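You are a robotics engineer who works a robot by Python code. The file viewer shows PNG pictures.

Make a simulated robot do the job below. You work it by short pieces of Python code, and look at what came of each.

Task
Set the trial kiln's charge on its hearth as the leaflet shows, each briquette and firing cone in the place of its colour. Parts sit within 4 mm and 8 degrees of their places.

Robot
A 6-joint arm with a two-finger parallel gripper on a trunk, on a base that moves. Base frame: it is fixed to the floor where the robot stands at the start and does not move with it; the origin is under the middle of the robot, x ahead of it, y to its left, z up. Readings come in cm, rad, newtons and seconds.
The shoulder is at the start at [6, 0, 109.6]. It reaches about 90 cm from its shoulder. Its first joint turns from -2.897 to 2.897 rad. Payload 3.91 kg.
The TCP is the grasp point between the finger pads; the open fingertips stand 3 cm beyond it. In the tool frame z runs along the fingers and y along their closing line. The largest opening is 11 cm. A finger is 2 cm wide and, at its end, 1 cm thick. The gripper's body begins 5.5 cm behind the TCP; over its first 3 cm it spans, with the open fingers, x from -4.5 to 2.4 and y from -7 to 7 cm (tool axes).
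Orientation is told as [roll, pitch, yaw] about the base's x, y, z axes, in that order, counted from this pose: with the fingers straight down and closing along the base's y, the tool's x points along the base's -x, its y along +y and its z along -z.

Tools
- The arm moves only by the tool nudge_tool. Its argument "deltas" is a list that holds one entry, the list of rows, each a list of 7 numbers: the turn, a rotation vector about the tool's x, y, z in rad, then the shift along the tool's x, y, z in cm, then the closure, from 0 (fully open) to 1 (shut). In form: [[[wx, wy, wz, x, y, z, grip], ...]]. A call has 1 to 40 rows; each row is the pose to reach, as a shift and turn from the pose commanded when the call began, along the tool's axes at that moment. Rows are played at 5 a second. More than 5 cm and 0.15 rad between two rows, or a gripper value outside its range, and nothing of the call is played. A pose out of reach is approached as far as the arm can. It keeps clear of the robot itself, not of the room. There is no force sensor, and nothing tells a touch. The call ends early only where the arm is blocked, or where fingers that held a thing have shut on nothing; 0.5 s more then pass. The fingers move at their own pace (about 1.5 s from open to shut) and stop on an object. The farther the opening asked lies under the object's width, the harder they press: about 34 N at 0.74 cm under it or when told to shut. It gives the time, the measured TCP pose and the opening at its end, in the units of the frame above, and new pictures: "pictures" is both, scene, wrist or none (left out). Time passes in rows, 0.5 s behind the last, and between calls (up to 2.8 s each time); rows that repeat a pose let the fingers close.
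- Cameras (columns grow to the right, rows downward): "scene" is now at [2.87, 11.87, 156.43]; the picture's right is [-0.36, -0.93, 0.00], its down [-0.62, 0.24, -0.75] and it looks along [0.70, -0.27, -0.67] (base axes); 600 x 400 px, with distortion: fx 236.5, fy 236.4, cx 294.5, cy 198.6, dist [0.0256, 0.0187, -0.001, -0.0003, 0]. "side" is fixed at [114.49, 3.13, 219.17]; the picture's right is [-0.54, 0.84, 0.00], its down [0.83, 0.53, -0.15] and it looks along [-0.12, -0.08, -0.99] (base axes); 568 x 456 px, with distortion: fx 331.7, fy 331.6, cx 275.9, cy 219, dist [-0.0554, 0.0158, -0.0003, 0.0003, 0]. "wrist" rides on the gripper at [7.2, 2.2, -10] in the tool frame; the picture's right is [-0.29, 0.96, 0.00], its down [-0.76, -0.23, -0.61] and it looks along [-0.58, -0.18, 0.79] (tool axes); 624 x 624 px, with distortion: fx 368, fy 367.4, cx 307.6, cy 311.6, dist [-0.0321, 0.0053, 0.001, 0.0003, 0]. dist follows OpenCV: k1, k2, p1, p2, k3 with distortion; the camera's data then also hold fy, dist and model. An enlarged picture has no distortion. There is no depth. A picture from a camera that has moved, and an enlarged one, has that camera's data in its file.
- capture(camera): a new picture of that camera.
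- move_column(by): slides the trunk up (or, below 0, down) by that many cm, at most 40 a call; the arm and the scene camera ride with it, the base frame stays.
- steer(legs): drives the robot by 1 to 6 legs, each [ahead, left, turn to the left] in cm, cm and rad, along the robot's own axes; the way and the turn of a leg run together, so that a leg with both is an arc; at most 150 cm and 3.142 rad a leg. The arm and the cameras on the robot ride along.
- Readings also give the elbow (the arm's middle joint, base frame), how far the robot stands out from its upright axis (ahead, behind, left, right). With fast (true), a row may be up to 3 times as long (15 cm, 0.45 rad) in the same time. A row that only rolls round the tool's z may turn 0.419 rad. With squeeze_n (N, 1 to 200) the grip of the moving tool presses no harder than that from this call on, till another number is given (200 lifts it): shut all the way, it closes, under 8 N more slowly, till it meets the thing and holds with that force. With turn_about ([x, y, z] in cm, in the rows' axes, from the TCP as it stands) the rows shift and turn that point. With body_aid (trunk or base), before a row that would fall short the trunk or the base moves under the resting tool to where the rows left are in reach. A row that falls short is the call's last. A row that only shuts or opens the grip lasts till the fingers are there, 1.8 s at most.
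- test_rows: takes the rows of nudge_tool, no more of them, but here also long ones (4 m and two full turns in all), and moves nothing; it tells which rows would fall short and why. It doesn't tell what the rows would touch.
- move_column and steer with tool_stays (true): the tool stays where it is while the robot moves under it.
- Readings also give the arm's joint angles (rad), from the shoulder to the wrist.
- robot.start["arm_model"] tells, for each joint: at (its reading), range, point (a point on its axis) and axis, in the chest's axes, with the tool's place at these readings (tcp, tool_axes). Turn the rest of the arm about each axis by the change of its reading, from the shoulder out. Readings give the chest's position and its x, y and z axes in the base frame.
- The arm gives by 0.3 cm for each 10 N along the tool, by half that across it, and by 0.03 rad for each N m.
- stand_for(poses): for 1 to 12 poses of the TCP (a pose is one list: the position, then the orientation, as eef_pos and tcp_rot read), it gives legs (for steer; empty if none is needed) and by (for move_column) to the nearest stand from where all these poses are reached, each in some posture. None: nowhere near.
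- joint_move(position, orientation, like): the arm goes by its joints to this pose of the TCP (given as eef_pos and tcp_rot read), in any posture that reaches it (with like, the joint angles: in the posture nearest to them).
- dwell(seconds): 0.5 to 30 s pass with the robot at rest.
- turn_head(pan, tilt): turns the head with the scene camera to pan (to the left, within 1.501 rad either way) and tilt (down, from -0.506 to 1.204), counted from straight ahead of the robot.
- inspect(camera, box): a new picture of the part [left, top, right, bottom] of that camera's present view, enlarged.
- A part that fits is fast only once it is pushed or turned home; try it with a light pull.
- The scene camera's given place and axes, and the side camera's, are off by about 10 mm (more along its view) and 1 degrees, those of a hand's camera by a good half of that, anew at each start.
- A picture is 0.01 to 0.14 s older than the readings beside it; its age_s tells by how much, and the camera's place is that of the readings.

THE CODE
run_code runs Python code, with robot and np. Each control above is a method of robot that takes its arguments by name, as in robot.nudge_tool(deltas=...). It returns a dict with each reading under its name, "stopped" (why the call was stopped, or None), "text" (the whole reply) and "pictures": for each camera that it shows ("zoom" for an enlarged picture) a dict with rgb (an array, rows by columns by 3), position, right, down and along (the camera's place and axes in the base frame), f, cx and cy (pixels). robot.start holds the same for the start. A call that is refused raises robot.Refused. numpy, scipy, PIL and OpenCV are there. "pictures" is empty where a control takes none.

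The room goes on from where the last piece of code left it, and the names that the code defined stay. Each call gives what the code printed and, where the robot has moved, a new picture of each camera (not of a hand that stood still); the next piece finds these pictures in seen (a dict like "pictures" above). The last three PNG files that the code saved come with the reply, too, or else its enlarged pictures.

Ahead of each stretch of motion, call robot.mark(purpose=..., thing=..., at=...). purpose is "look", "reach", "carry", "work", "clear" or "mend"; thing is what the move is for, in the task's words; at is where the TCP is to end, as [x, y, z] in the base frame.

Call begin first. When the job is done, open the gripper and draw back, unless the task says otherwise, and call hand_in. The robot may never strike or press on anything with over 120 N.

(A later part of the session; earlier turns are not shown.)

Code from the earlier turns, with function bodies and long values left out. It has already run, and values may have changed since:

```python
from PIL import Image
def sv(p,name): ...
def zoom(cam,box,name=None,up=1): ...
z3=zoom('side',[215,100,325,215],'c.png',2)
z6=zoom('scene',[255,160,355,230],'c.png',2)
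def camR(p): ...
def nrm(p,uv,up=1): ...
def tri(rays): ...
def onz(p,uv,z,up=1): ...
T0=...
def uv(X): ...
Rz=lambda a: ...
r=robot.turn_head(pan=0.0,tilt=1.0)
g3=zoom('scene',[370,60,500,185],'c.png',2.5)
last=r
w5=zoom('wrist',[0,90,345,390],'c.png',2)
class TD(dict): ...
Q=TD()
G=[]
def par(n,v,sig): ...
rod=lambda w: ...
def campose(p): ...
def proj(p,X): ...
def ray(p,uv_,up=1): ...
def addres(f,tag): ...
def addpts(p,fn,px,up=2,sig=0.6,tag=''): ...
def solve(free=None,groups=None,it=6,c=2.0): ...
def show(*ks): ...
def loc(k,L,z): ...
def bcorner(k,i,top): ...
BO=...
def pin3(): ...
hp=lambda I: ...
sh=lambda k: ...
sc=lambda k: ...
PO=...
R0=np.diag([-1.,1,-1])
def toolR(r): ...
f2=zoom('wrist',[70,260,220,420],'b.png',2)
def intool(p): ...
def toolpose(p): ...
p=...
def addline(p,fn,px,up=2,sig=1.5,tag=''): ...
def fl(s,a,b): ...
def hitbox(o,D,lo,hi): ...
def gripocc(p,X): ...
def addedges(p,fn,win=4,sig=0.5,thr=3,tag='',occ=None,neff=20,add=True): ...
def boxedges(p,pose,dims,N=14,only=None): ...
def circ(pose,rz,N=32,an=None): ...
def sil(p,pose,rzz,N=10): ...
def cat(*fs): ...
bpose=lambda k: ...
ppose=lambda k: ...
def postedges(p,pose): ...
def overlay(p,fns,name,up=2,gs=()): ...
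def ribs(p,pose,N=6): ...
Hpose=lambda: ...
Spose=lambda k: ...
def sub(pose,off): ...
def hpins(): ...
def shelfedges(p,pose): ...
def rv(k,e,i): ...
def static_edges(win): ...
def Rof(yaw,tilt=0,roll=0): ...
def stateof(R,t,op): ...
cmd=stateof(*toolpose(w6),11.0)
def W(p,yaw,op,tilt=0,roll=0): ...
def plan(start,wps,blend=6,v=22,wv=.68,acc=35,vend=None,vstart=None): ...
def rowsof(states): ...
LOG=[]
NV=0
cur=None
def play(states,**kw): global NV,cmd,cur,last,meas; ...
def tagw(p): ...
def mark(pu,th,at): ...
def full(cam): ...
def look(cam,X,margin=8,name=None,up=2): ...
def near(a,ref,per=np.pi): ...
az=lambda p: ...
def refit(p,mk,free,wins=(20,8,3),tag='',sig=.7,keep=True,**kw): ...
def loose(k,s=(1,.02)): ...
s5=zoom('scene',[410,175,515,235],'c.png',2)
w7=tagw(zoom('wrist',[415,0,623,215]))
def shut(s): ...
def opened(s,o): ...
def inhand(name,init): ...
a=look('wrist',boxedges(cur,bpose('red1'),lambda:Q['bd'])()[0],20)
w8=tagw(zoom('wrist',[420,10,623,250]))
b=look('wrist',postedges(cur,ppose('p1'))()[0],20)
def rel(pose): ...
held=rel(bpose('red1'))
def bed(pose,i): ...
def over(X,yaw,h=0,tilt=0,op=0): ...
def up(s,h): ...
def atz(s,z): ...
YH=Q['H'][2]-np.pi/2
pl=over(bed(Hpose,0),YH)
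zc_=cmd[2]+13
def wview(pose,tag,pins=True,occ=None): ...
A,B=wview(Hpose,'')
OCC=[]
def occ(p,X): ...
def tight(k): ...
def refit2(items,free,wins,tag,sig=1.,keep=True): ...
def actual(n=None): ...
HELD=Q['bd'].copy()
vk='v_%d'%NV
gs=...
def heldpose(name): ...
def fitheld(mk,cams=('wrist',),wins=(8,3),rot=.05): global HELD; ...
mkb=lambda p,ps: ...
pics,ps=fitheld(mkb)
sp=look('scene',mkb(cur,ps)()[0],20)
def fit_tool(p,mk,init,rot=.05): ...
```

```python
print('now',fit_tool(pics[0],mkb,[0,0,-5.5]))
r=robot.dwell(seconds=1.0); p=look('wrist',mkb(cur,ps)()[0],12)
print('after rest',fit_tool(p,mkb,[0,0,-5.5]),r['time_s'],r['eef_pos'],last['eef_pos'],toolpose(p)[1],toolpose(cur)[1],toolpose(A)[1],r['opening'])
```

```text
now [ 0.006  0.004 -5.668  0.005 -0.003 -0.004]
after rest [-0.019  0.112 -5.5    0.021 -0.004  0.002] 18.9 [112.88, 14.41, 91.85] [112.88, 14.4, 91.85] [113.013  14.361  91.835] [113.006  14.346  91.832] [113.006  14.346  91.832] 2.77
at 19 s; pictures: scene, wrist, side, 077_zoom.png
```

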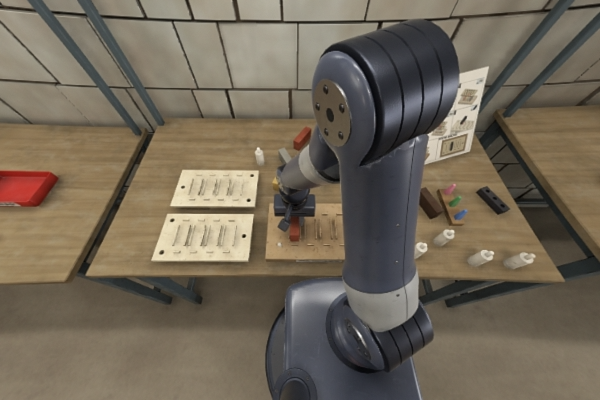

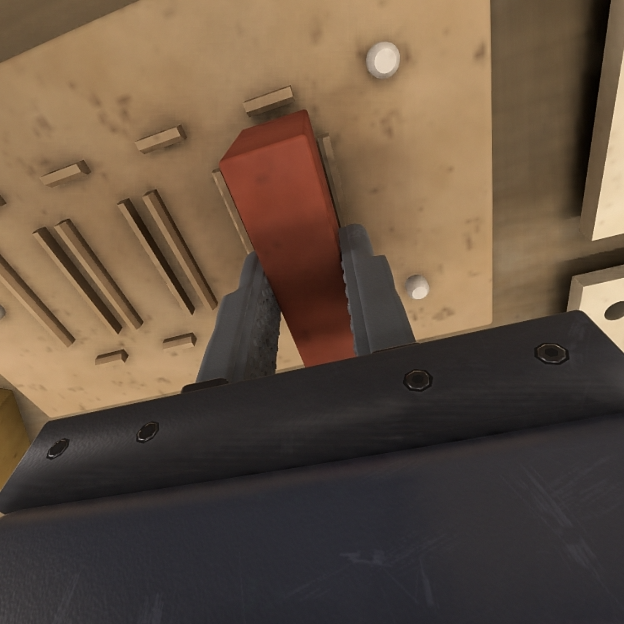

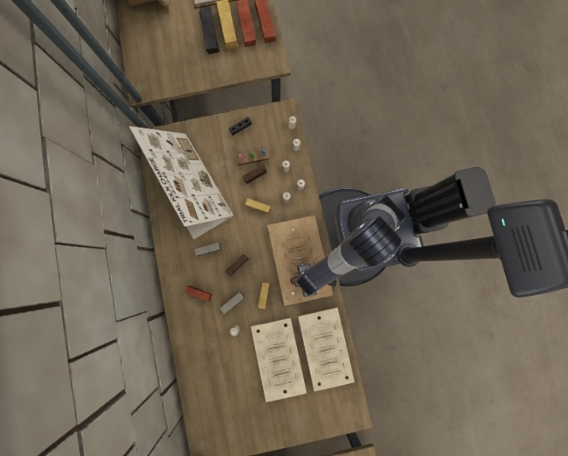

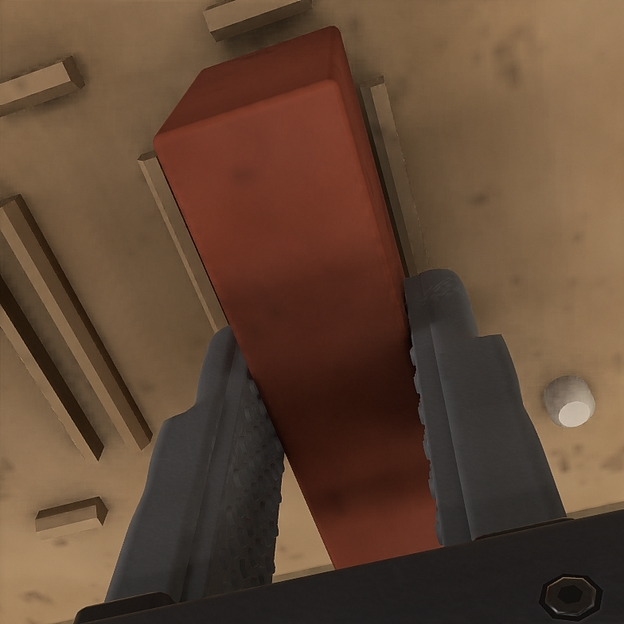

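```python
def topedge(p):
    q=intool(p); 
    fn=lambda:(np.array([[4.96,y,0.8] for y in np.linspace(-1,1,15)]),np.tile([0,1.,0],(15,1)))
    g=addedges(q,fn,14,add=False,thr=1.5); zs=[]
    for px in g['px']:
        o,d=ray(q,px); zs.append((o+d*(4.96-o[0])/d[0])[2])
    return np.median(zs)
for x in (a,pics[0],p):
    y=dict(x); y.pop('open'); print(topedge(y))
```

```text
0.7149833485738917
1.1527298857569654
1.1504848823865323
at 19 s; pictures: none, as the robot has not moved
```

```python
held=np.array([0.0,0.0,-5.68])
def errnow():
    e=actual()-cmd; e[6]=0; return e
YH=Q['H'][2]-np.pi/2
pl=over(bed(Hpose,0),YH,0.0)-errnow()
mark('carry','red briquette',pl); play(plan(cmd,[pl],v=4))
mark('clear','red briquette',pl); play([opened(cmd,3.8)]); HELD=None
def checkbox(pose,i,dims,cams=('wrist',),name='a.png'):
    X=bed(pose,i); R=pose()[0]@Rz(-np.pi/2)
    par('ck',[0]*6,[.3,.3,.15,.02,.02,.03]); ps=lambda:(R@rod(Q['ck'][3:]),X+R@Q['ck'][:3])
    pics=[look(c,boxedges(cur,ps,dims)()[0],25) for c in cams]
    gs=refit2([(p,lambda p:boxedges(p,ps,dims,only='nobottom')) for p in pics],['ck'],(6,3),'t',keep=False)
    print('in bed',Q['ck'].round(3)); overlay(pics[0],[boxedges(pics[0],ps,dims)],name,1.3); OCC.append((R,X,dims().copy()))
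checkbox(Hpose,0,lambda:Q['bd'])
```

```text
rows 3 stopped None ["joints allow a turn about the tool's z of: [2.443, -3.491]"] t 19.8 open 2.77 trunk [-53.6, 5.4] q [-0.499, 0.592, 0.0, 2.012, 0.003, 0.538, 0.497]
  cam-cmd [0.1195, 0.0432, 0.1464, -0.0008, -0.0039, 0.0033] read-cmd [0.08 0.19 0.24] [0.001, 0.001, -0.796]
rows 1 stopped None ["joints allow a turn about the tool's z of: [2.443, -3.491]"] t 20.5 open 3.77 trunk [-53.6, 5.4] q [-0.497, 0.592, 0.0, 2.012, 0.003, 0.539, 0.496]
  cam-cmd [0.0821, 0.006, 0.1421, -0.0008, -0.0046, 0.003] read-cmd [0.04 0.16 0.23] [0.001, 0.001, -0.796]
in bed [-0.021 -0.035  0.12   0.004 -0.009 -0.004]
at 21 s; pictures: scene, wrist, side, a.png
```

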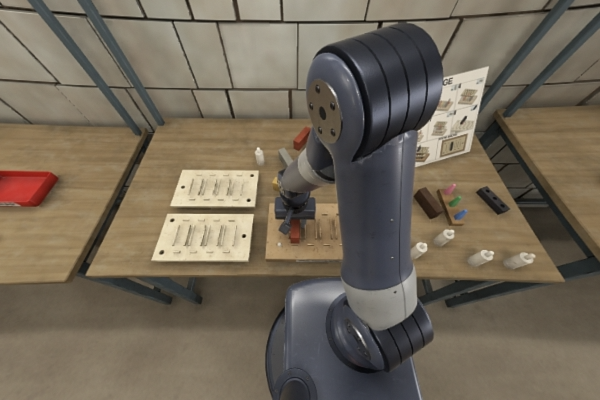

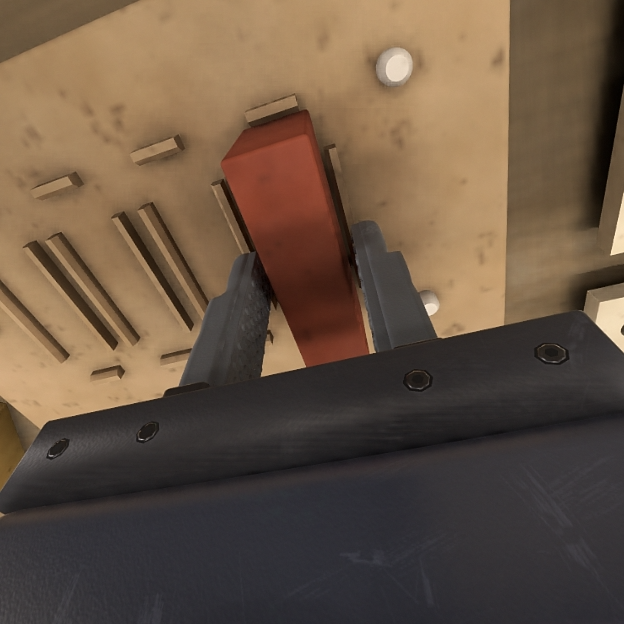

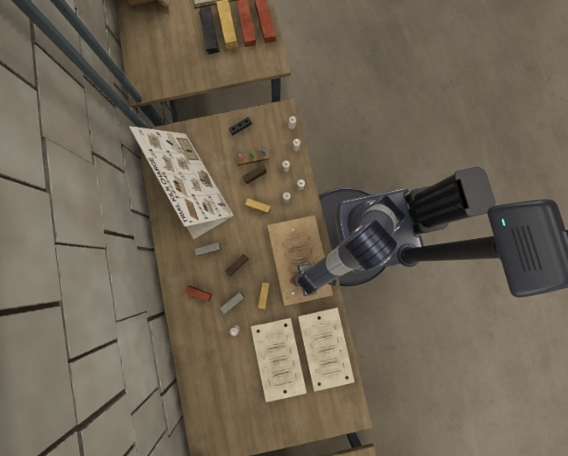

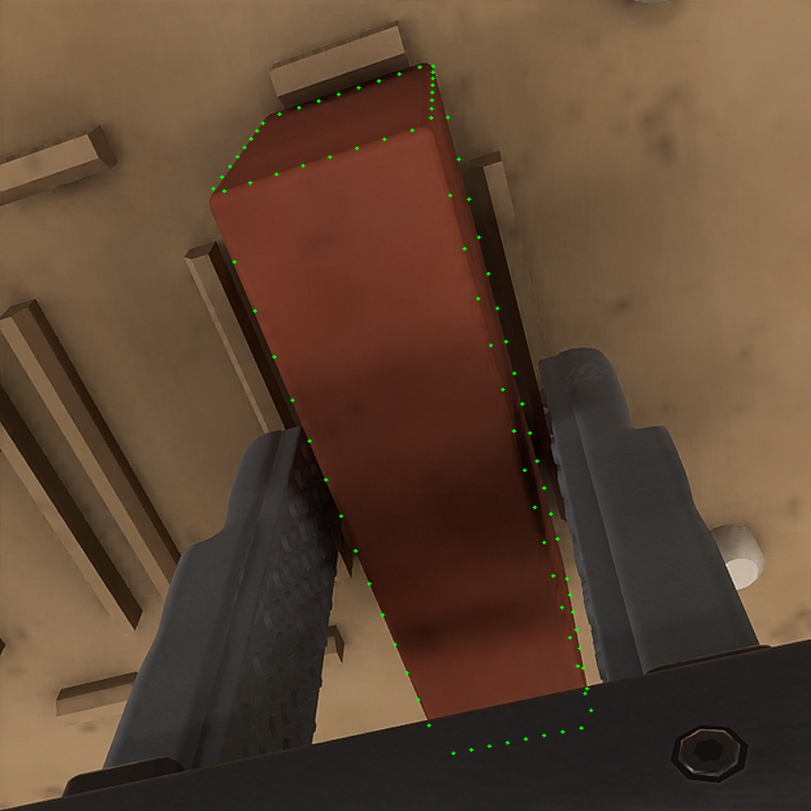

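```python
BIAS=np.array([.16,-.01,0,0,0,0,0])
def reach(g,name,zc,blend=(5,6),sq=200,via=(),close=True):
    mark('reach',name,g); g=g-BIAS
    st=plan(cmd,[atz(cmd,zc),*via,atz(g,zc),g],blend=list(blend),vend=(2,9))
    return play(st+([shut(g)] if close else []),squeeze_n=sq)
def bgrasp(k,tilt=0,op=4.8):
    yaw=near(Q[k][2],az(Q[k])); return W([*Q[k][:2],Q['zt'][0]+Q['bd'][2]+.5],yaw,op,tilt)
g=bgrasp('yel2'); reach(g,'yellow briquette',cmd[2]+6,blend=(3,6))
held=rel(bpose('yel2')); held[1]=0; HELD=Q['bd'].copy()
pics,ps=fitheld(mkb); y=dict(pics[0]); y.pop('open'); print(topedge(y))
```

```text
rows 16 stopped None ["joints allow a turn about the tool's z of: [3.665, -2.094]"] t 24.5 open 2.75 trunk [-53.6, 5.4] q [-0.391, 0.941, 0.0, 1.417, 0.002, 0.784, -0.806]
  cam-cmd [0.1067, -0.0296, -0.0634, 0.0038, 0.0004, 0.0002] read-cmd [ 0.07 -0.08  0.03] [0.0, 0.001, 0.402]
in hand [ 0.106 -0.006 -5.111  0.001 -0.003 -0.007] was [ 0.055  0.    -5.085] res [0.53]
0.09398336050369416
at 25 s; pictures: scene, wrist, side, 086_zoom.png
```

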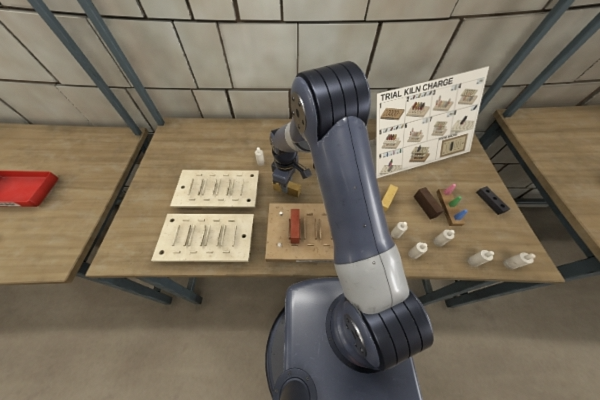

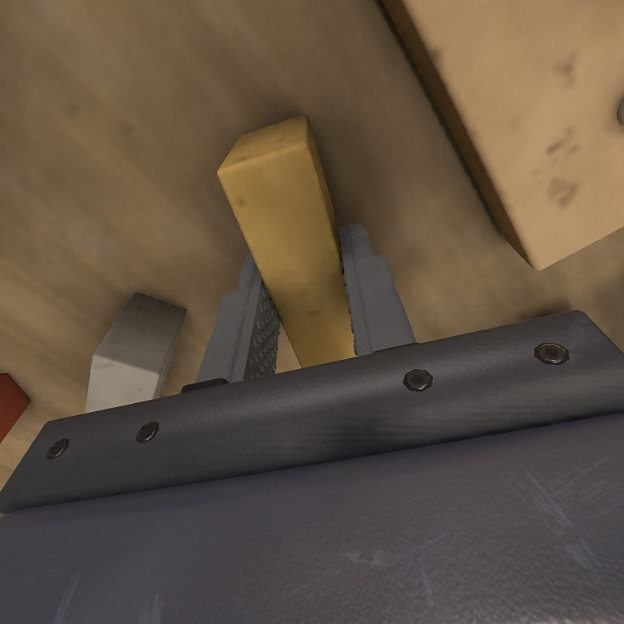

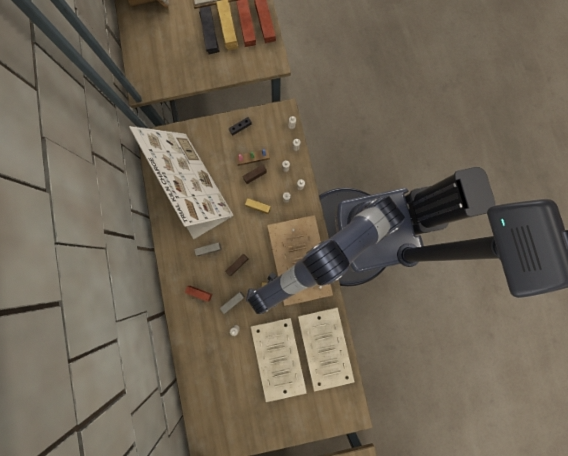

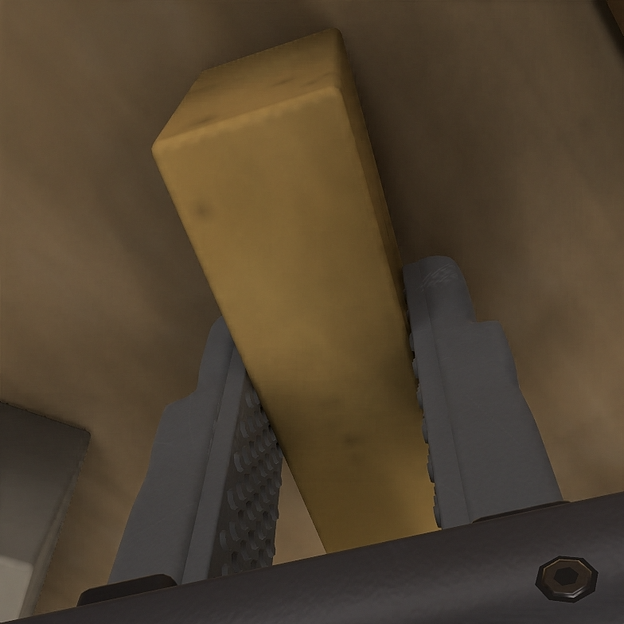

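```python
held=Q['ih'][:3].copy(); pic_grasp=pics[0]
lz=zoom('side',[120,110,240,250]); lz['offs']=['side']; g3['offs']=['scene']
LF=[tri([ray(lz,a_),ray(g3,b_,2.5)]) for a_,b_ in(((303,377),(299,262)),((120,54),(1147,74)),((458,343),(302,933)))]
O=np.r_[Q['H'][:2],0]; U=Rz(Q['H'][2])[:,0]; V=-Rz(Q['H'][2])[:,1]
for X,e in LF: print(X,uv(X),e)
zt=Q['zt'][0]
# holder and cones
hh=[tri([ray(z3,a_,2),ray(w5,b_,2),ray(s5,c_,2)])[0] for a_,b_,c_ in(((382,169),(203,955),(1061,402)),((332,199),(277,1003),(976,314)),((282,229),(347,1049),(894,228)))]
d=hh[2]-hh[0]; print(hh,np.linalg.norm(d)/2)
par('holder',[*hh[1][:2],np.arctan2(d[1],d[0])],[2,2,.2]); par('od',[9.94,2.75,hh[1][2]-zt],.3); par('oh',[np.linalg.norm(d)/2,.6],.2)
def holderedges(p,ps): return cat(boxedges(p,ps,lambda:Q['od']),*[circ(sub(ps,lambda i=i:np.array([i*Q['oh'][0],0,0])),lambda:(Q['oh'][1],Q['od'][2]),16) for i in(-1,0,1)])
h_=HELD; HELD=None; oc=list(OCC); OCC.clear()
gs=refit2([(p,lambda p:holderedges(p,bpose('holder'))) for p in(T0[3],s5,w5)],['holder','od','oh'],(5,3,2),'e holder',sig=.6)
gs+=refit2([(p,lambda p:holderedges(p,bpose('holder'))) for p in(w7,w8)],['v_1','v_2'],(8,4,3),'e holder',sig=1.2)
print([float(np.median(np.abs(g['f']())).round(2)) for g in gs])
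CO={'pink':[(z3,(331,436)),(z6,(805,176)),(s5,(516,154))],'green':[(z3,(424,417)),(z6,(765,241)),(s5,(580,303))],'blue':[(z3,(518,398)),(z6,(722,310)),(s5,(647,462)),(w5,(440,833))]}
par('cd',[.35,.85,.85,7.1,2.6,1.8],[.1,.2,.2,.5,.6,.5])   # half widths and heights: top, waist, foot
for k,o in CO.items():
    X=tri([ray(p,px,2) for p,px in o])[0]; par(k,[*X[:2],YH],[1,1,.1])
    for p,px in o: addpts(p,(lambda k=k:np.r_[Q[k][:2],Q['zt'][0]+Q['cd'][3]]),px,tag='m cone')
def cpt(k,L): return lambda:loc(k,[[sx*Q['cd'][l],sy*Q['cd'][l],Q['cd'][3+l]] for sx,sy,l in L],Q['zt'][0])
addpts(f2,cpt('blue',[(-1,-1,0),(-1,1,0),(1,1,0),(1,-1,0),(-1,1,2),(1,1,2),(-1,-1,2)]),[(378,274),(417,264),(447,303),(407,315),(555,65),(605,140),(472,89)],sig=1,tag='m cone')
for k,px in(('blue',[(637,474),(666,474),(657,449),(628,450),(526,573),(581,572),(507,527)]),('green',[(571,315),(597,314),(589,291),(563,292),(465,418),(517,417),(448,375)]),('pink',[(506,165),(532,165),(525,144),(500,144),(408,272),(459,272),(392,232)])):
    addpts(s5,cpt(k,[(-1,1,0),(-1,-1,0),(1,-1,0),(1,1,0),(-1,1,2),(-1,-1,2),(1,1,2)]),px,tag='m cone')
solve(it=4); show('holder','od','oh','cd','blue','green','pink','zt','H'); HELD=h_; OCC.extend(oc)
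print([np.abs(g['f']()).max().round(1) for g in G if g['tag']=='m cone'])
cz=zoom('scene',[432,180,472,225],'a.png',2)
```

```text
[120.078 -30.468 108.22 ] [-18.726  37.082] [np.float64(0.037424245757453754), np.float64(0.03742424575745177)]
[101.247 -67.991 108.25 ] [-58.435  50.712] [np.float64(0.03705162302572415), np.float64(0.03705162302572473)]
[106.652 -23.796  82.018] [-23.65  22.92] [np.float64(0.08542019974702074), np.float64(0.08542019974702125)]
[array([ 69.482, -41.44 ,  84.294]), array([ 72.369, -42.82 ,  84.264]), array([ 75.284, -44.174,  84.295])] 3.207231955622445
[0.15, 0.13, 0.17, 0.3, 0.74]
holder [72.3945, -42.7353, -0.4425] +- [0.0556, 0.053, 0.0021]
od [10.022, 2.8043, 2.5429] +- [0.0183, 0.0133, 0.0152]
oh [3.2005, 0.6496] +- [0.0086, 0.0043]
cd [0.362, 0.85, 0.7407, 6.8971, 2.6, 1.9539] +- [0.0062, 0.2, 0.0075, 0.0276, 0.6, 0.0316]
blue [77.7389, -27.0347, -0.7822] +- [0.0409, 0.0491, 0.0129]
green [81.2255, -30.6109, -0.7856] +- [0.0429, 0.054, 0.0185]
pink [84.7364, -34.182, -0.795] +- [0.0449, 0.0583, 0.0194]
zt [81.7929] +- [0.1079]
H [107.5072, 9.1355, 0.775] +- [0.0493, 0.0552, 0.0012]
[np.float64(0.4), np.float64(1.2), np.float64(0.4), np.float64(0.8), np.float64(0.8), np.float64(0.0), np.float64(0.4), np.float64(0.2), np.float64(0.4), np.float64(0.9), np.float64(1.5), np.float64(1.7), np.float64(1.1), np.float64(1.6)]
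at 25 s; pictures: a.png
```

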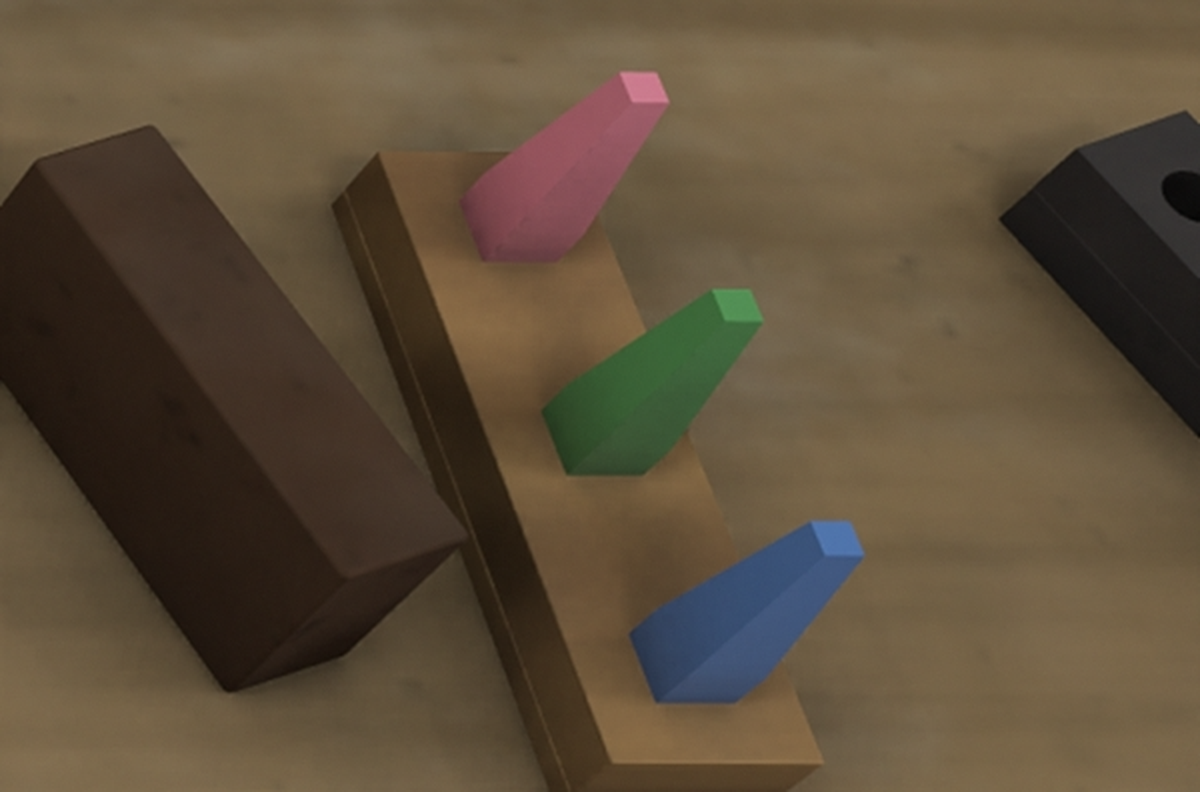

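```python
WB={}
zt=Q['zt'][0]
for k in BO: WB[k]=(*bpose(k)(),np.array([10,2.8,4.66]))
for k in PO: WB[k]=(*ppose(k)(),np.array([2.8,2.8,6.15])); WB[k+'pin']=(*ppose(k)(),np.array([1.1,1.1,8.3]))
for k in CO: WB[k]=(*bpose(k)(),np.array([1.5,1.5,6.9]))
WB['rack']=(*bpose('green')(),np.array([14,3.8,1.95])); WB['holder']=(*bpose('holder')(),Q['od'].copy())
WB['H']=(*bpose('H')(),np.array([33,20,2.98]))
for k in('S1','S2'): WB[k]=(*bpose(k)(),np.array([29,16,3.65]))
for i in range(3): WB['hpin%d'%i]=(np.eye(3),loc('H',pin3()[i],zt)[0],np.array([1.2,1.2,3.92]))
TL,TR,BL=[x[0] for x in LF]; ex=(TR-TL)/np.linalg.norm(TR-TL); ez=(TL-BL); ez-=ex*(ez@ex); hL=np.linalg.norm(ez); ez/=hL
WB['leaflet']=(np.array([ex,np.cross(ez,ex),ez]).T,BL+(TR-TL)/2,np.array([np.linalg.norm(TR-TL),.6,hL]))
WB['red1']=(Rz(YH),bed(Hpose,0),np.array([10,2.8,4.66]))
def surf(lo,hi,s=.7):
    ax=[np.linspace(l,h,max(2,int((h-l)/s)+2)) for l,h in zip(lo,hi)]; g=np.stack(np.meshgrid(*ax,indexing='ij'),-1).reshape(-1,3)
    return g[(np.isclose(g,lo)|np.isclose(g,hi)).any(1)]
BODY=np.r_[surf([-4.5,-5.9,-10],[2.5,5.9,-5.5],1),surf([-4.5,-4.5,-26],[4.5,4.5,-10],2),surf([5.5,0,-14],[10.5,5,-8.5],1)]
def clearance(states,skip=(),hd=None,hw=None,start=None):
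    S=np.array([cmd if start is None else start]+list(states)); S=np.array([S[i]+(S[i+1]-S[i])*f for i in range(len(S)-1) for f in(.25,.5,.75,1)]); res={}
    for j,s in enumerate(S):
        h=(hw if hw else s[6])/2; R=Rof(*s[3:6]); f=np.r_[surf([-1,h,.6],[1,h+1,3]),surf([-1,h,-8],[1,h+1.5,.6])]
        L={'hand':np.r_[BODY,f,f*[1,-1,1]]}
        if hd is not None: L['part']=(surf([-hd[0]/2,-hd[1]/2,0],[hd[0]/2,hd[1]/2,hd[2]])+held)@R0
        for nm,X in L.items():
            X=X@R.T+s[:3]
            for k,(Rb,tb,d) in WB.items():
                if k in skip or np.linalg.norm(tb[:2]-s[:2])>45: continue
                q=np.abs((X-tb)@Rb-[0,0,d[2]/2])-d/2; sd=(np.linalg.norm(np.maximum(q,0),axis=1)+np.minimum(q.max(1),0)).min()
                if sd<res.get((nm,k),(9,))[0]: res[(nm,k)]=(round(float(sd),2),round(j/len(S),2))
    out=sorted(res.items(),key=lambda x:x[1])[:4]; print('clear',out); return out[0][1][0] if out else 9
def reach(g,name,key,zc,blend=(4,6),sq=200,via=(),close=True,need=.3):
    g0=g; g=g-BIAS
    st=plan(cmd,[atz(cmd,zc),*via,atz(g,zc),g],blend=list(blend),vend=(2,9))
    assert clearance(st)>need
    mark('reach',name,g0); return play(st+([shut(g)] if close else []),squeeze_n=sq)
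def carry(pl,name,key,zc,h,blend=(5,5),via=(),need=.6,**kw):
    e=up(pl,h)-BIAS; st=plan(cmd,[atz(cmd,zc),*via,atz(e,zc),e],blend=list(blend),**kw)
    assert clearance(st,skip=[key,key+'pin'],hd=HELD,hw=last['opening'])>need
    mark('carry',name,pl); return play(st)
pl=over(bed(Hpose,1),YH)
carry(pl,'yellow briquette','yel2',pl[2]+8,1.6,blend=(6,4))
def locate(pose,extra=None,wins=(6,3,2),keep=True,boxes=([0,40,330,400],[294,0,623,330])):
    vk='v_%d'%NV; loose(vk,(.12,.002)); pics=[tagw(zoom('wrist',b)) for b in boxes]
    it=[(p,extra) for p in pics] if extra else []
    if it: refit2(it,[vk],(8,4),'t',keep=False); wins=wins[1:]
    gs=refit2(it+[(p,lambda p:ribs(p,pose)) for p in pics],[vk],wins,'e%d'%NV,keep=keep); tight(vk)
    print('loc',Q[vk].round(3),[(len(g['px']),float(np.median(np.abs(g['f']())).round(2))) for g in gs],'act-cmd',errnow()[:6].round(3)); return pics
pp=locate(Hpose,lambda p:hpins()); pics,ps=fitheld(mkb)
Image.fromarray(np.hstack([pic_grasp['rgb'],overlay(pics[0],[mkb(pics[0],ps)],None,1)])).save('a.png')
```

```text
clear [(('hand', 'red1'), (1.33, 0.92)), (('part', 'H'), (1.6, 0.98)), (('part', 'red1'), (2.16, 0.83)), (('hand', 'H'), (3.71, 0.98))]
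rows 15 stopped None ["joints allow a turn about the tool's z of: [2.618, -3.316]"] t 27.8 open 2.75 trunk [-53.6, 5.4] q [-0.356, 0.529, 0.0, 2.08, -0.003, 0.536, 0.358]
  cam-cmd [-0.0538, 0.0785, 0.0403, 0.0006, -0.003, -0.0026] read-cmd [-0.1   0.11  0.09] [-0.004, 0.004, -0.795]
loc [-0.028 -0.045  0.02   0.001  0.     0.001] [(12, 0.11), (24, 0.17), (101, 0.24), (19, 0.22)] act-cmd [-0.081  0.034  0.06   0.002 -0.004 -0.002]
in hand [ 0.103 -0.072 -5.158 -0.008  0.    -0.015] was [ 0.106 -0.006 -5.111] res [1.11]
at 28 s; pictures: scene, wrist, side, a.png
```

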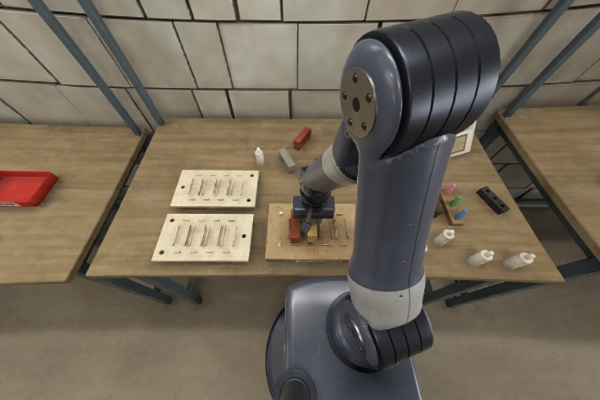

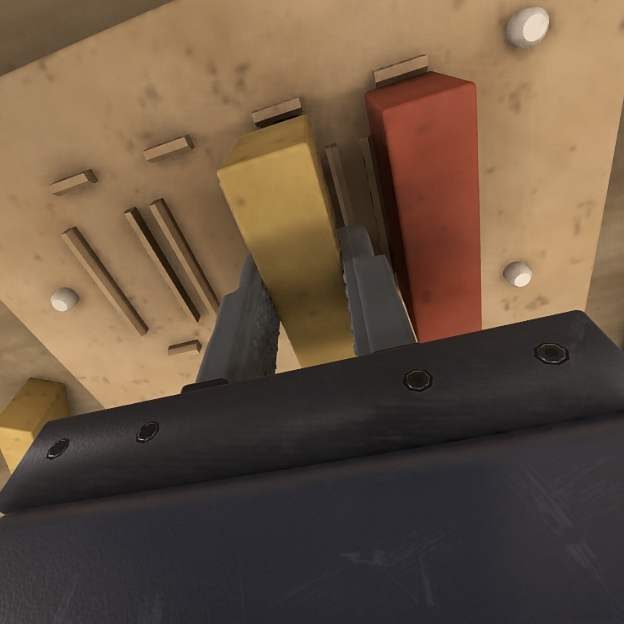

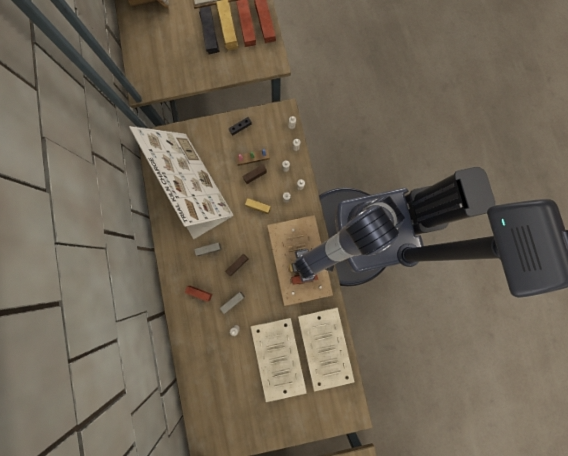

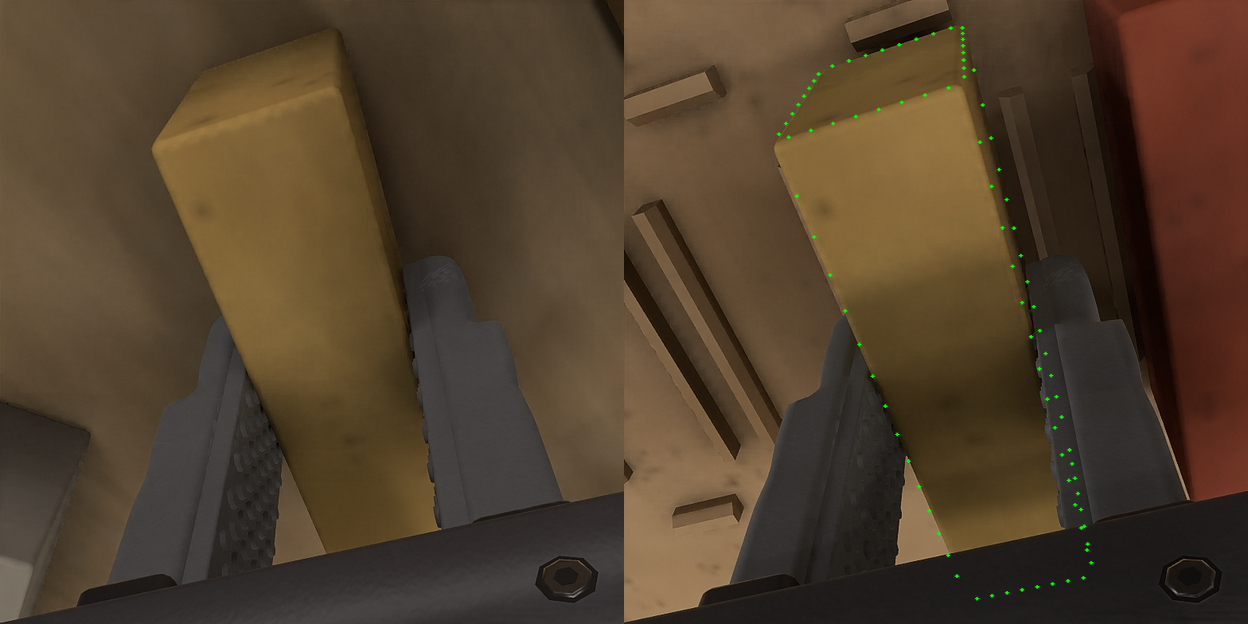

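```python
def setdown(X,yaw,name,op,tilt=0,dz=0,v=4):
    global HELD
    e=errnow(); e[3:6]*=.5; pl=over(X,yaw,dz,tilt)
    mark('carry',name,pl); play(plan(cmd,[pl-e],v=v))
    assert last['stopped'] is None and abs(meas[2]-pl[2])<.3
    mark('clear',name,pl); play([opened(cmd,op)]); HELD=None
setdown(bed(Hpose,1),YH,'yellow briquette',3.6,dz=-.03)
checkbox(Hpose,1,lambda:Q['bd']); WB['yel2']=(Rz(YH),bed(Hpose,1),WB['yel2'][2])
BIAS=np.array([.05,0,0,0,0,0,0])
def grabbed(k,mk=None,dims='bd'):
    global held,HELD,pic_grasp
    held=rel(bpose(k)); held[1]=0; HELD=Q[dims].copy(); pics,ps=fitheld(mk or mkb,rot=.004); held=Q['ih'][:3].copy(); held[1]=0; pic_grasp=pics[0]
reach(bgrasp('gray2'),'grey briquette','gray2',cmd[2]+6,blend=(3,6)); grabbed('gray2')
```

```text
rows 3 stopped None ["joints allow a turn about the tool's z of: [2.618, -3.316]"] t 28.7 open 2.75 trunk [-53.6, 5.4] q [-0.36, 0.583, 0.0, 2.073, -0.003, 0.485, 0.361]
  cam-cmd [0.0004, 0.013, 0.229, 0.0024, -0.0019, -0.0026] read-cmd [-0.04  0.03  0.25] [-0.001, -0.001, -0.795]
rows 1 stopped None ["joints allow a turn about the tool's z of: [2.618, -3.316]"] t 29.3 open 3.57 trunk [-53.6, 5.4] q [-0.36, 0.588, 0.0, 2.075, -0.005, 0.478, 0.361]
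  cam-cmd [0.085, -0.0957, -0.0004, 0.0024, -0.001, -0.0043] read-cmd [0.06 0.01 0.01] [-0.003, -0.001, -0.795]
in bed [-0.025 -0.005  0.112 -0.011 -0.002 -0.001]
clear [(('hand', 'red1'), (0.26, 0.0)), (('hand', 'yel2'), (0.36, 0.12)), (('hand', 'gray2'), (0.98, 0.84)), (('hand', 'H'), (2.17, 0.0))]
Traceback (most recent call last):
  File "code30", line 14, in <module>
    reach(bgrasp('gray2'),'grey briquette','gray2',cmd[2]+6,blend=(3,6)); grabbed('gray2')
    ~~~~~^^^^^^^^^^^^^^^^^^^^^^^^^^^^^^^^^^^^^^^^^^^^^^^^^^^^^^^^^^^^^^^
  File "code29", line 34, in reach
    assert clearance(st)>need
           ^^^^^^^^^^^^^^^^^^
AssertionError
at 29 s; pictures: scene, wrist, side, a.png
```

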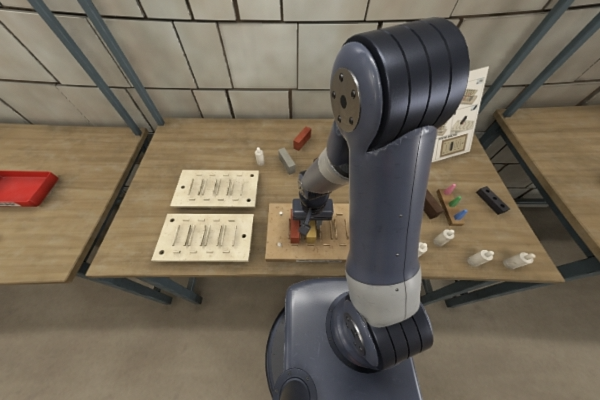

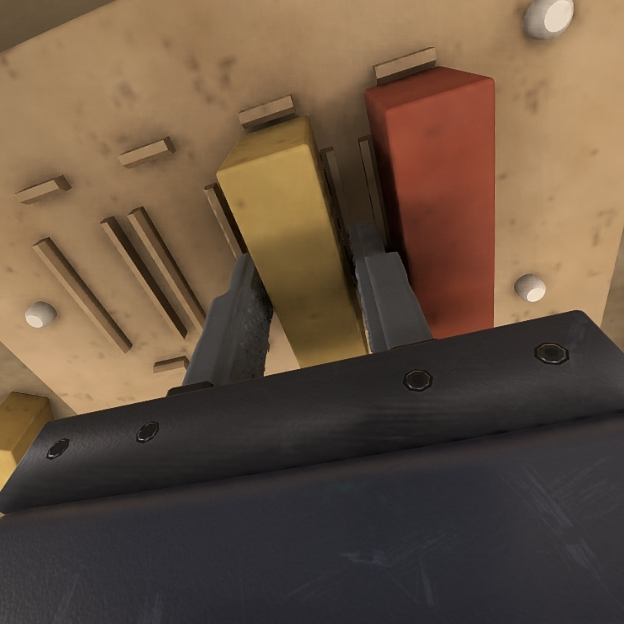

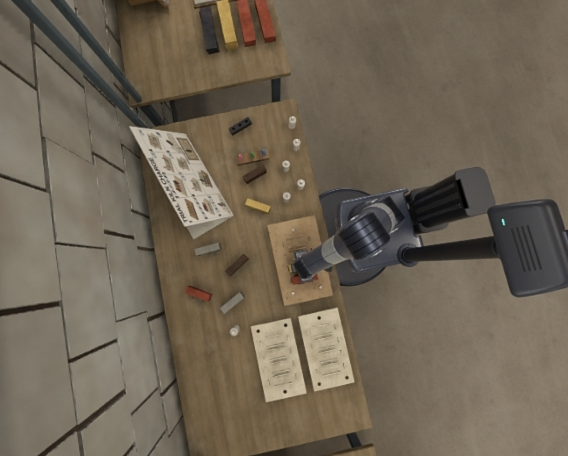

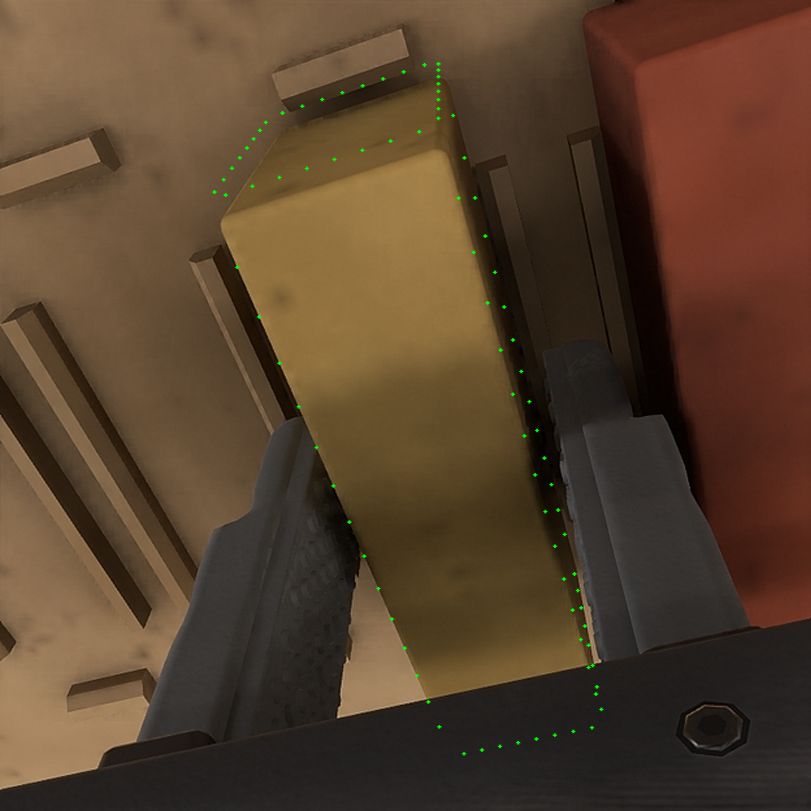

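```python
pp=locate(Hpose,lambda p:hpins())
def checkbox(pose,i,dims,cams=('wrist',),name='a.png',wins=(20,8,3),add=True,mk=None):
    X=bed(pose,i); R=pose()[0]@Rz(-np.pi/2); oc=list(OCC); OCC[:]=[o for o in OCC if np.linalg.norm(o[1]-X)>1]
    par('ck',[0]*6,[.3,.3,.3,.02,.02,.03]); ps=lambda:(R@rod(Q['ck'][3:]),X+R@Q['ck'][:3])
    pics=[look(c,boxedges(cur,ps,dims)()[0],25 if c=='wrist' else 5) for c in cams]
    gs=refit2([(p,lambda p:boxedges(p,ps,dims,only='nobottom')) for p in pics],['ck'],wins,'t',keep=False)
    print('in bed',i,Q['ck'].round(3)); overlay(pics[0],[boxedges(pics[0],ps,dims)],name,1.6); OCC[:]=oc
    if add: OCC.append((R,X,dims().copy()))
checkbox(Hpose,1,lambda:Q['bd'],add=False)
checkbox(Hpose,0,lambda:Q['bd'],add=False,name=None,wins=(8,3))
checkbox(Hpose,0,lambda:Q['bd'],('scene',),add=False,name=None,wins=(4,2))
checkbox(Hpose,1,lambda:Q['bd'],('scene',),add=False,name='b.png',wins=(4,2))
zoom('scene',[283,218,333,252],'c.png',2);
```

```text
loc [-0.084  0.073 -0.003  0.001  0.     0.   ] [(12, 0.11), (21, 0.22), (103, 0.2), (13, 0.27)] act-cmd [ 0.001 -0.023 -0.004  0.003 -0.002 -0.003]
in bed 1 [ 0.119  0.11   0.202  0.012 -0.01  -0.002]
in bed 0 [-0.122 -0.227  0.306 -0.015 -0.005 -0.001]
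in bed 0 [-0.064 -0.061  0.138  0.004 -0.004  0.002]
in bed 1 [ 0.062 -0.016 -0.023  0.001  0.012 -0.007]
at 29 s; pictures: a.png, b.png, c.png
```

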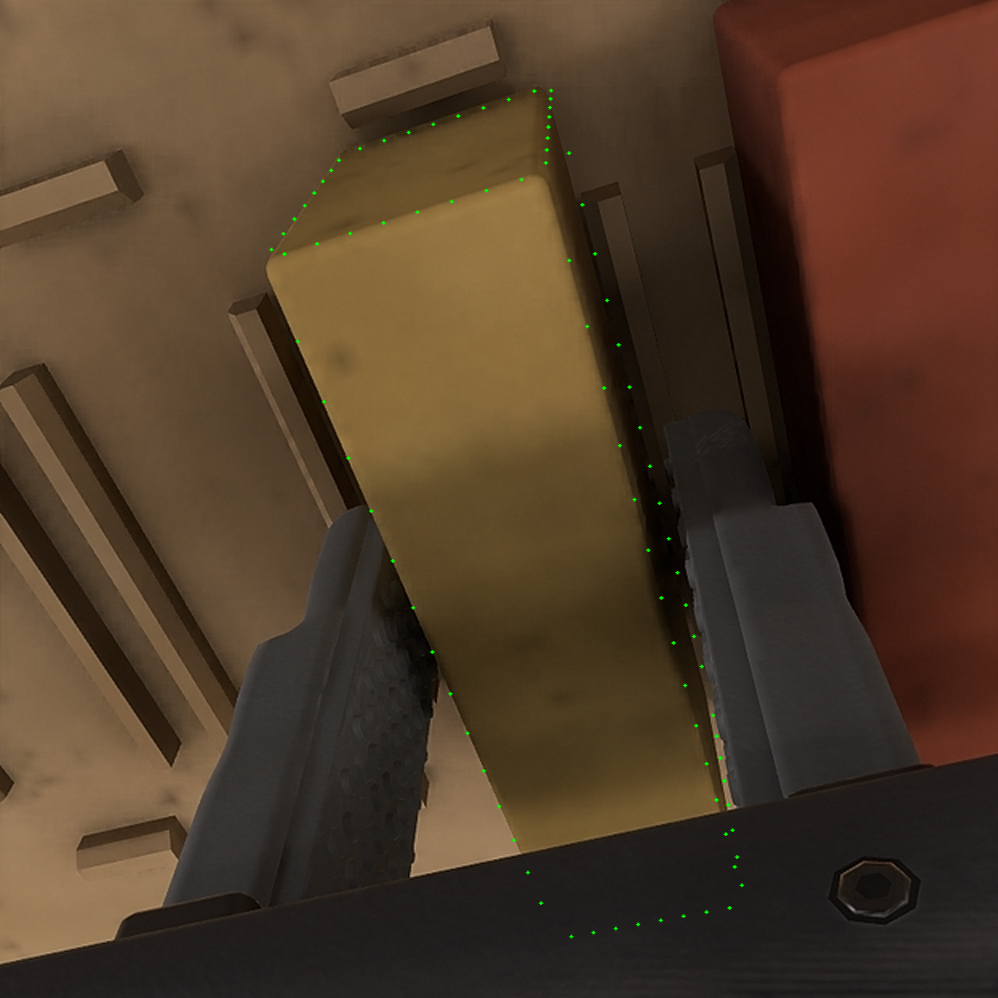

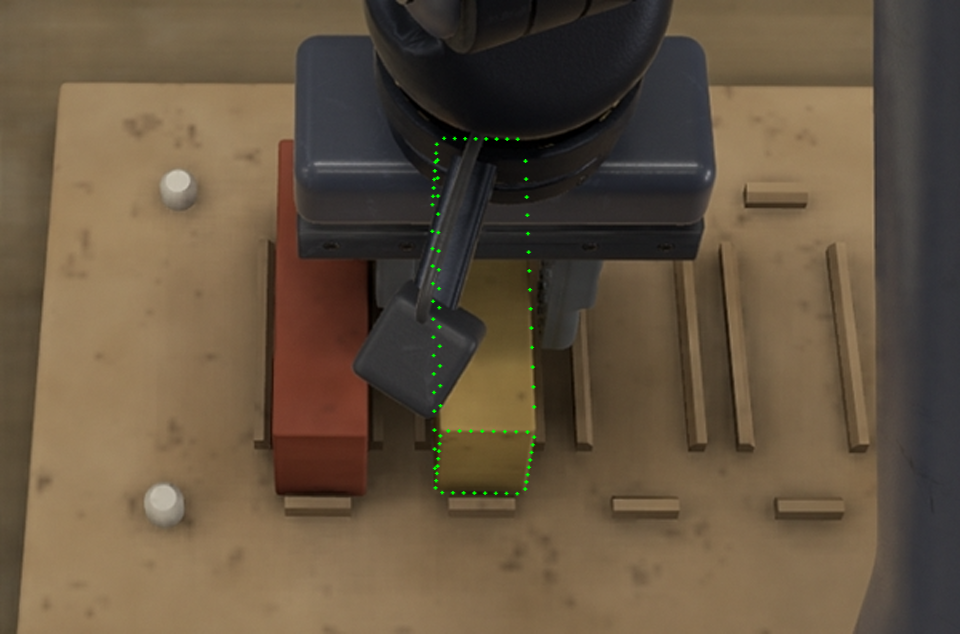

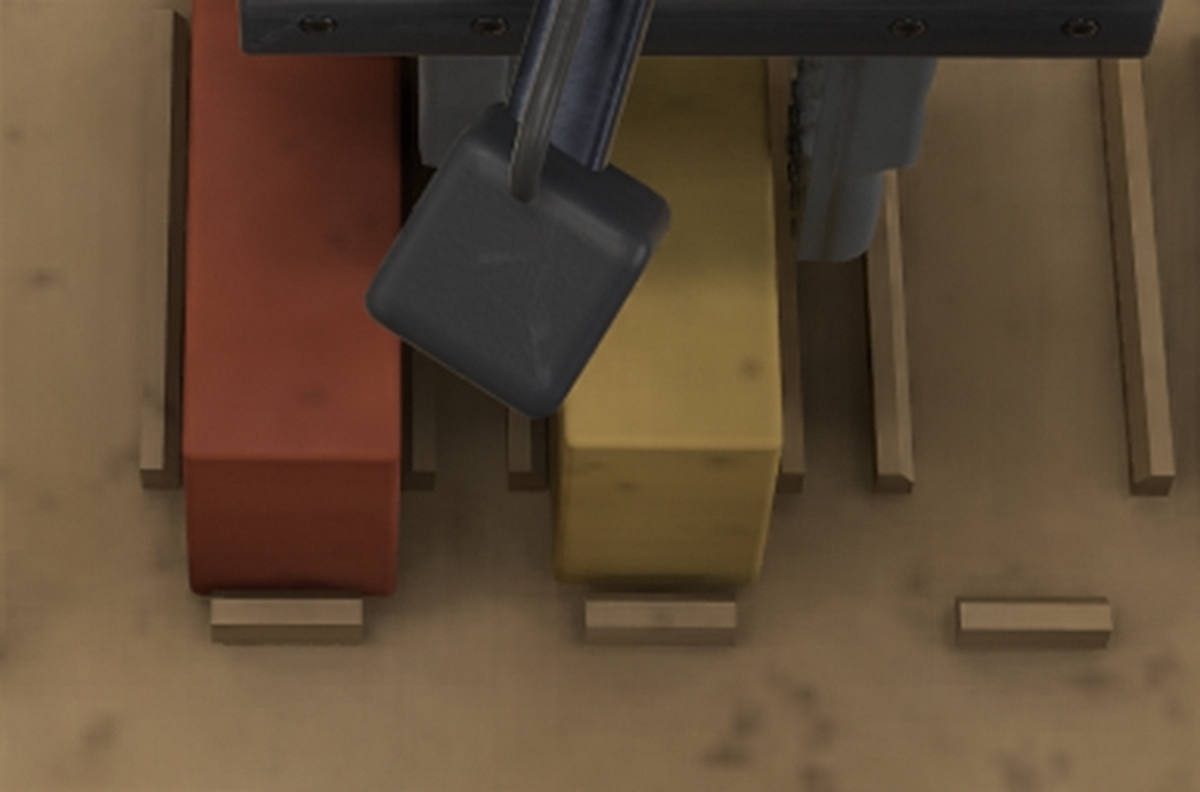

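```python
reach(bgrasp('gray2')+[0,0,.2,0,0,0,0],'grey briquette','gray2',cmd[2]+6.5,blend=(3,6),need=.15); grabbed('gray2')
h_=HELD;HELD=None
for i in(0,1): checkbox(Hpose,i,lambda:Q['bd'],('scene','side'),add=False,name='ab'[i]+'.png',wins=(4,2))
HELD=h_
```

```text
clear [(('hand', 'red1'), (0.26, 0.0)), (('hand', 'yel2'), (0.36, 0.12)), (('hand', 'gray2'), (0.98, 0.84)), (('hand', 'H'), (2.17, 0.0))]
rows 15 stopped None ["joints allow a turn about the tool's z of: [3.142, -2.793]"] t 33.5 open 2.77 trunk [-53.6, 5.4] q [-0.318, 1.194, 0.0, 0.846, -0.002, 1.1, -0.152]
  cam-cmd [0.0634, -0.05, 0.0455, -0.005, -0.0014, -0.0045] read-cmd [ 0.17 -0.02  0.16] [-0.004, -0.001, -0.326]
in hand [-0.072  0.005 -5.313  0.002 -0.003 -0.   ] was [-0.021  0.    -5.397] res [0.37]
in bed 0 [ 0.161 -0.033 -0.199  0.007 -0.018  0.007]
in bed 1 [-0.079 -0.087  0.311 -0.023  0.011 -0.008]
at 34 s; pictures: scene, wrist, side, a.png, b.png
```

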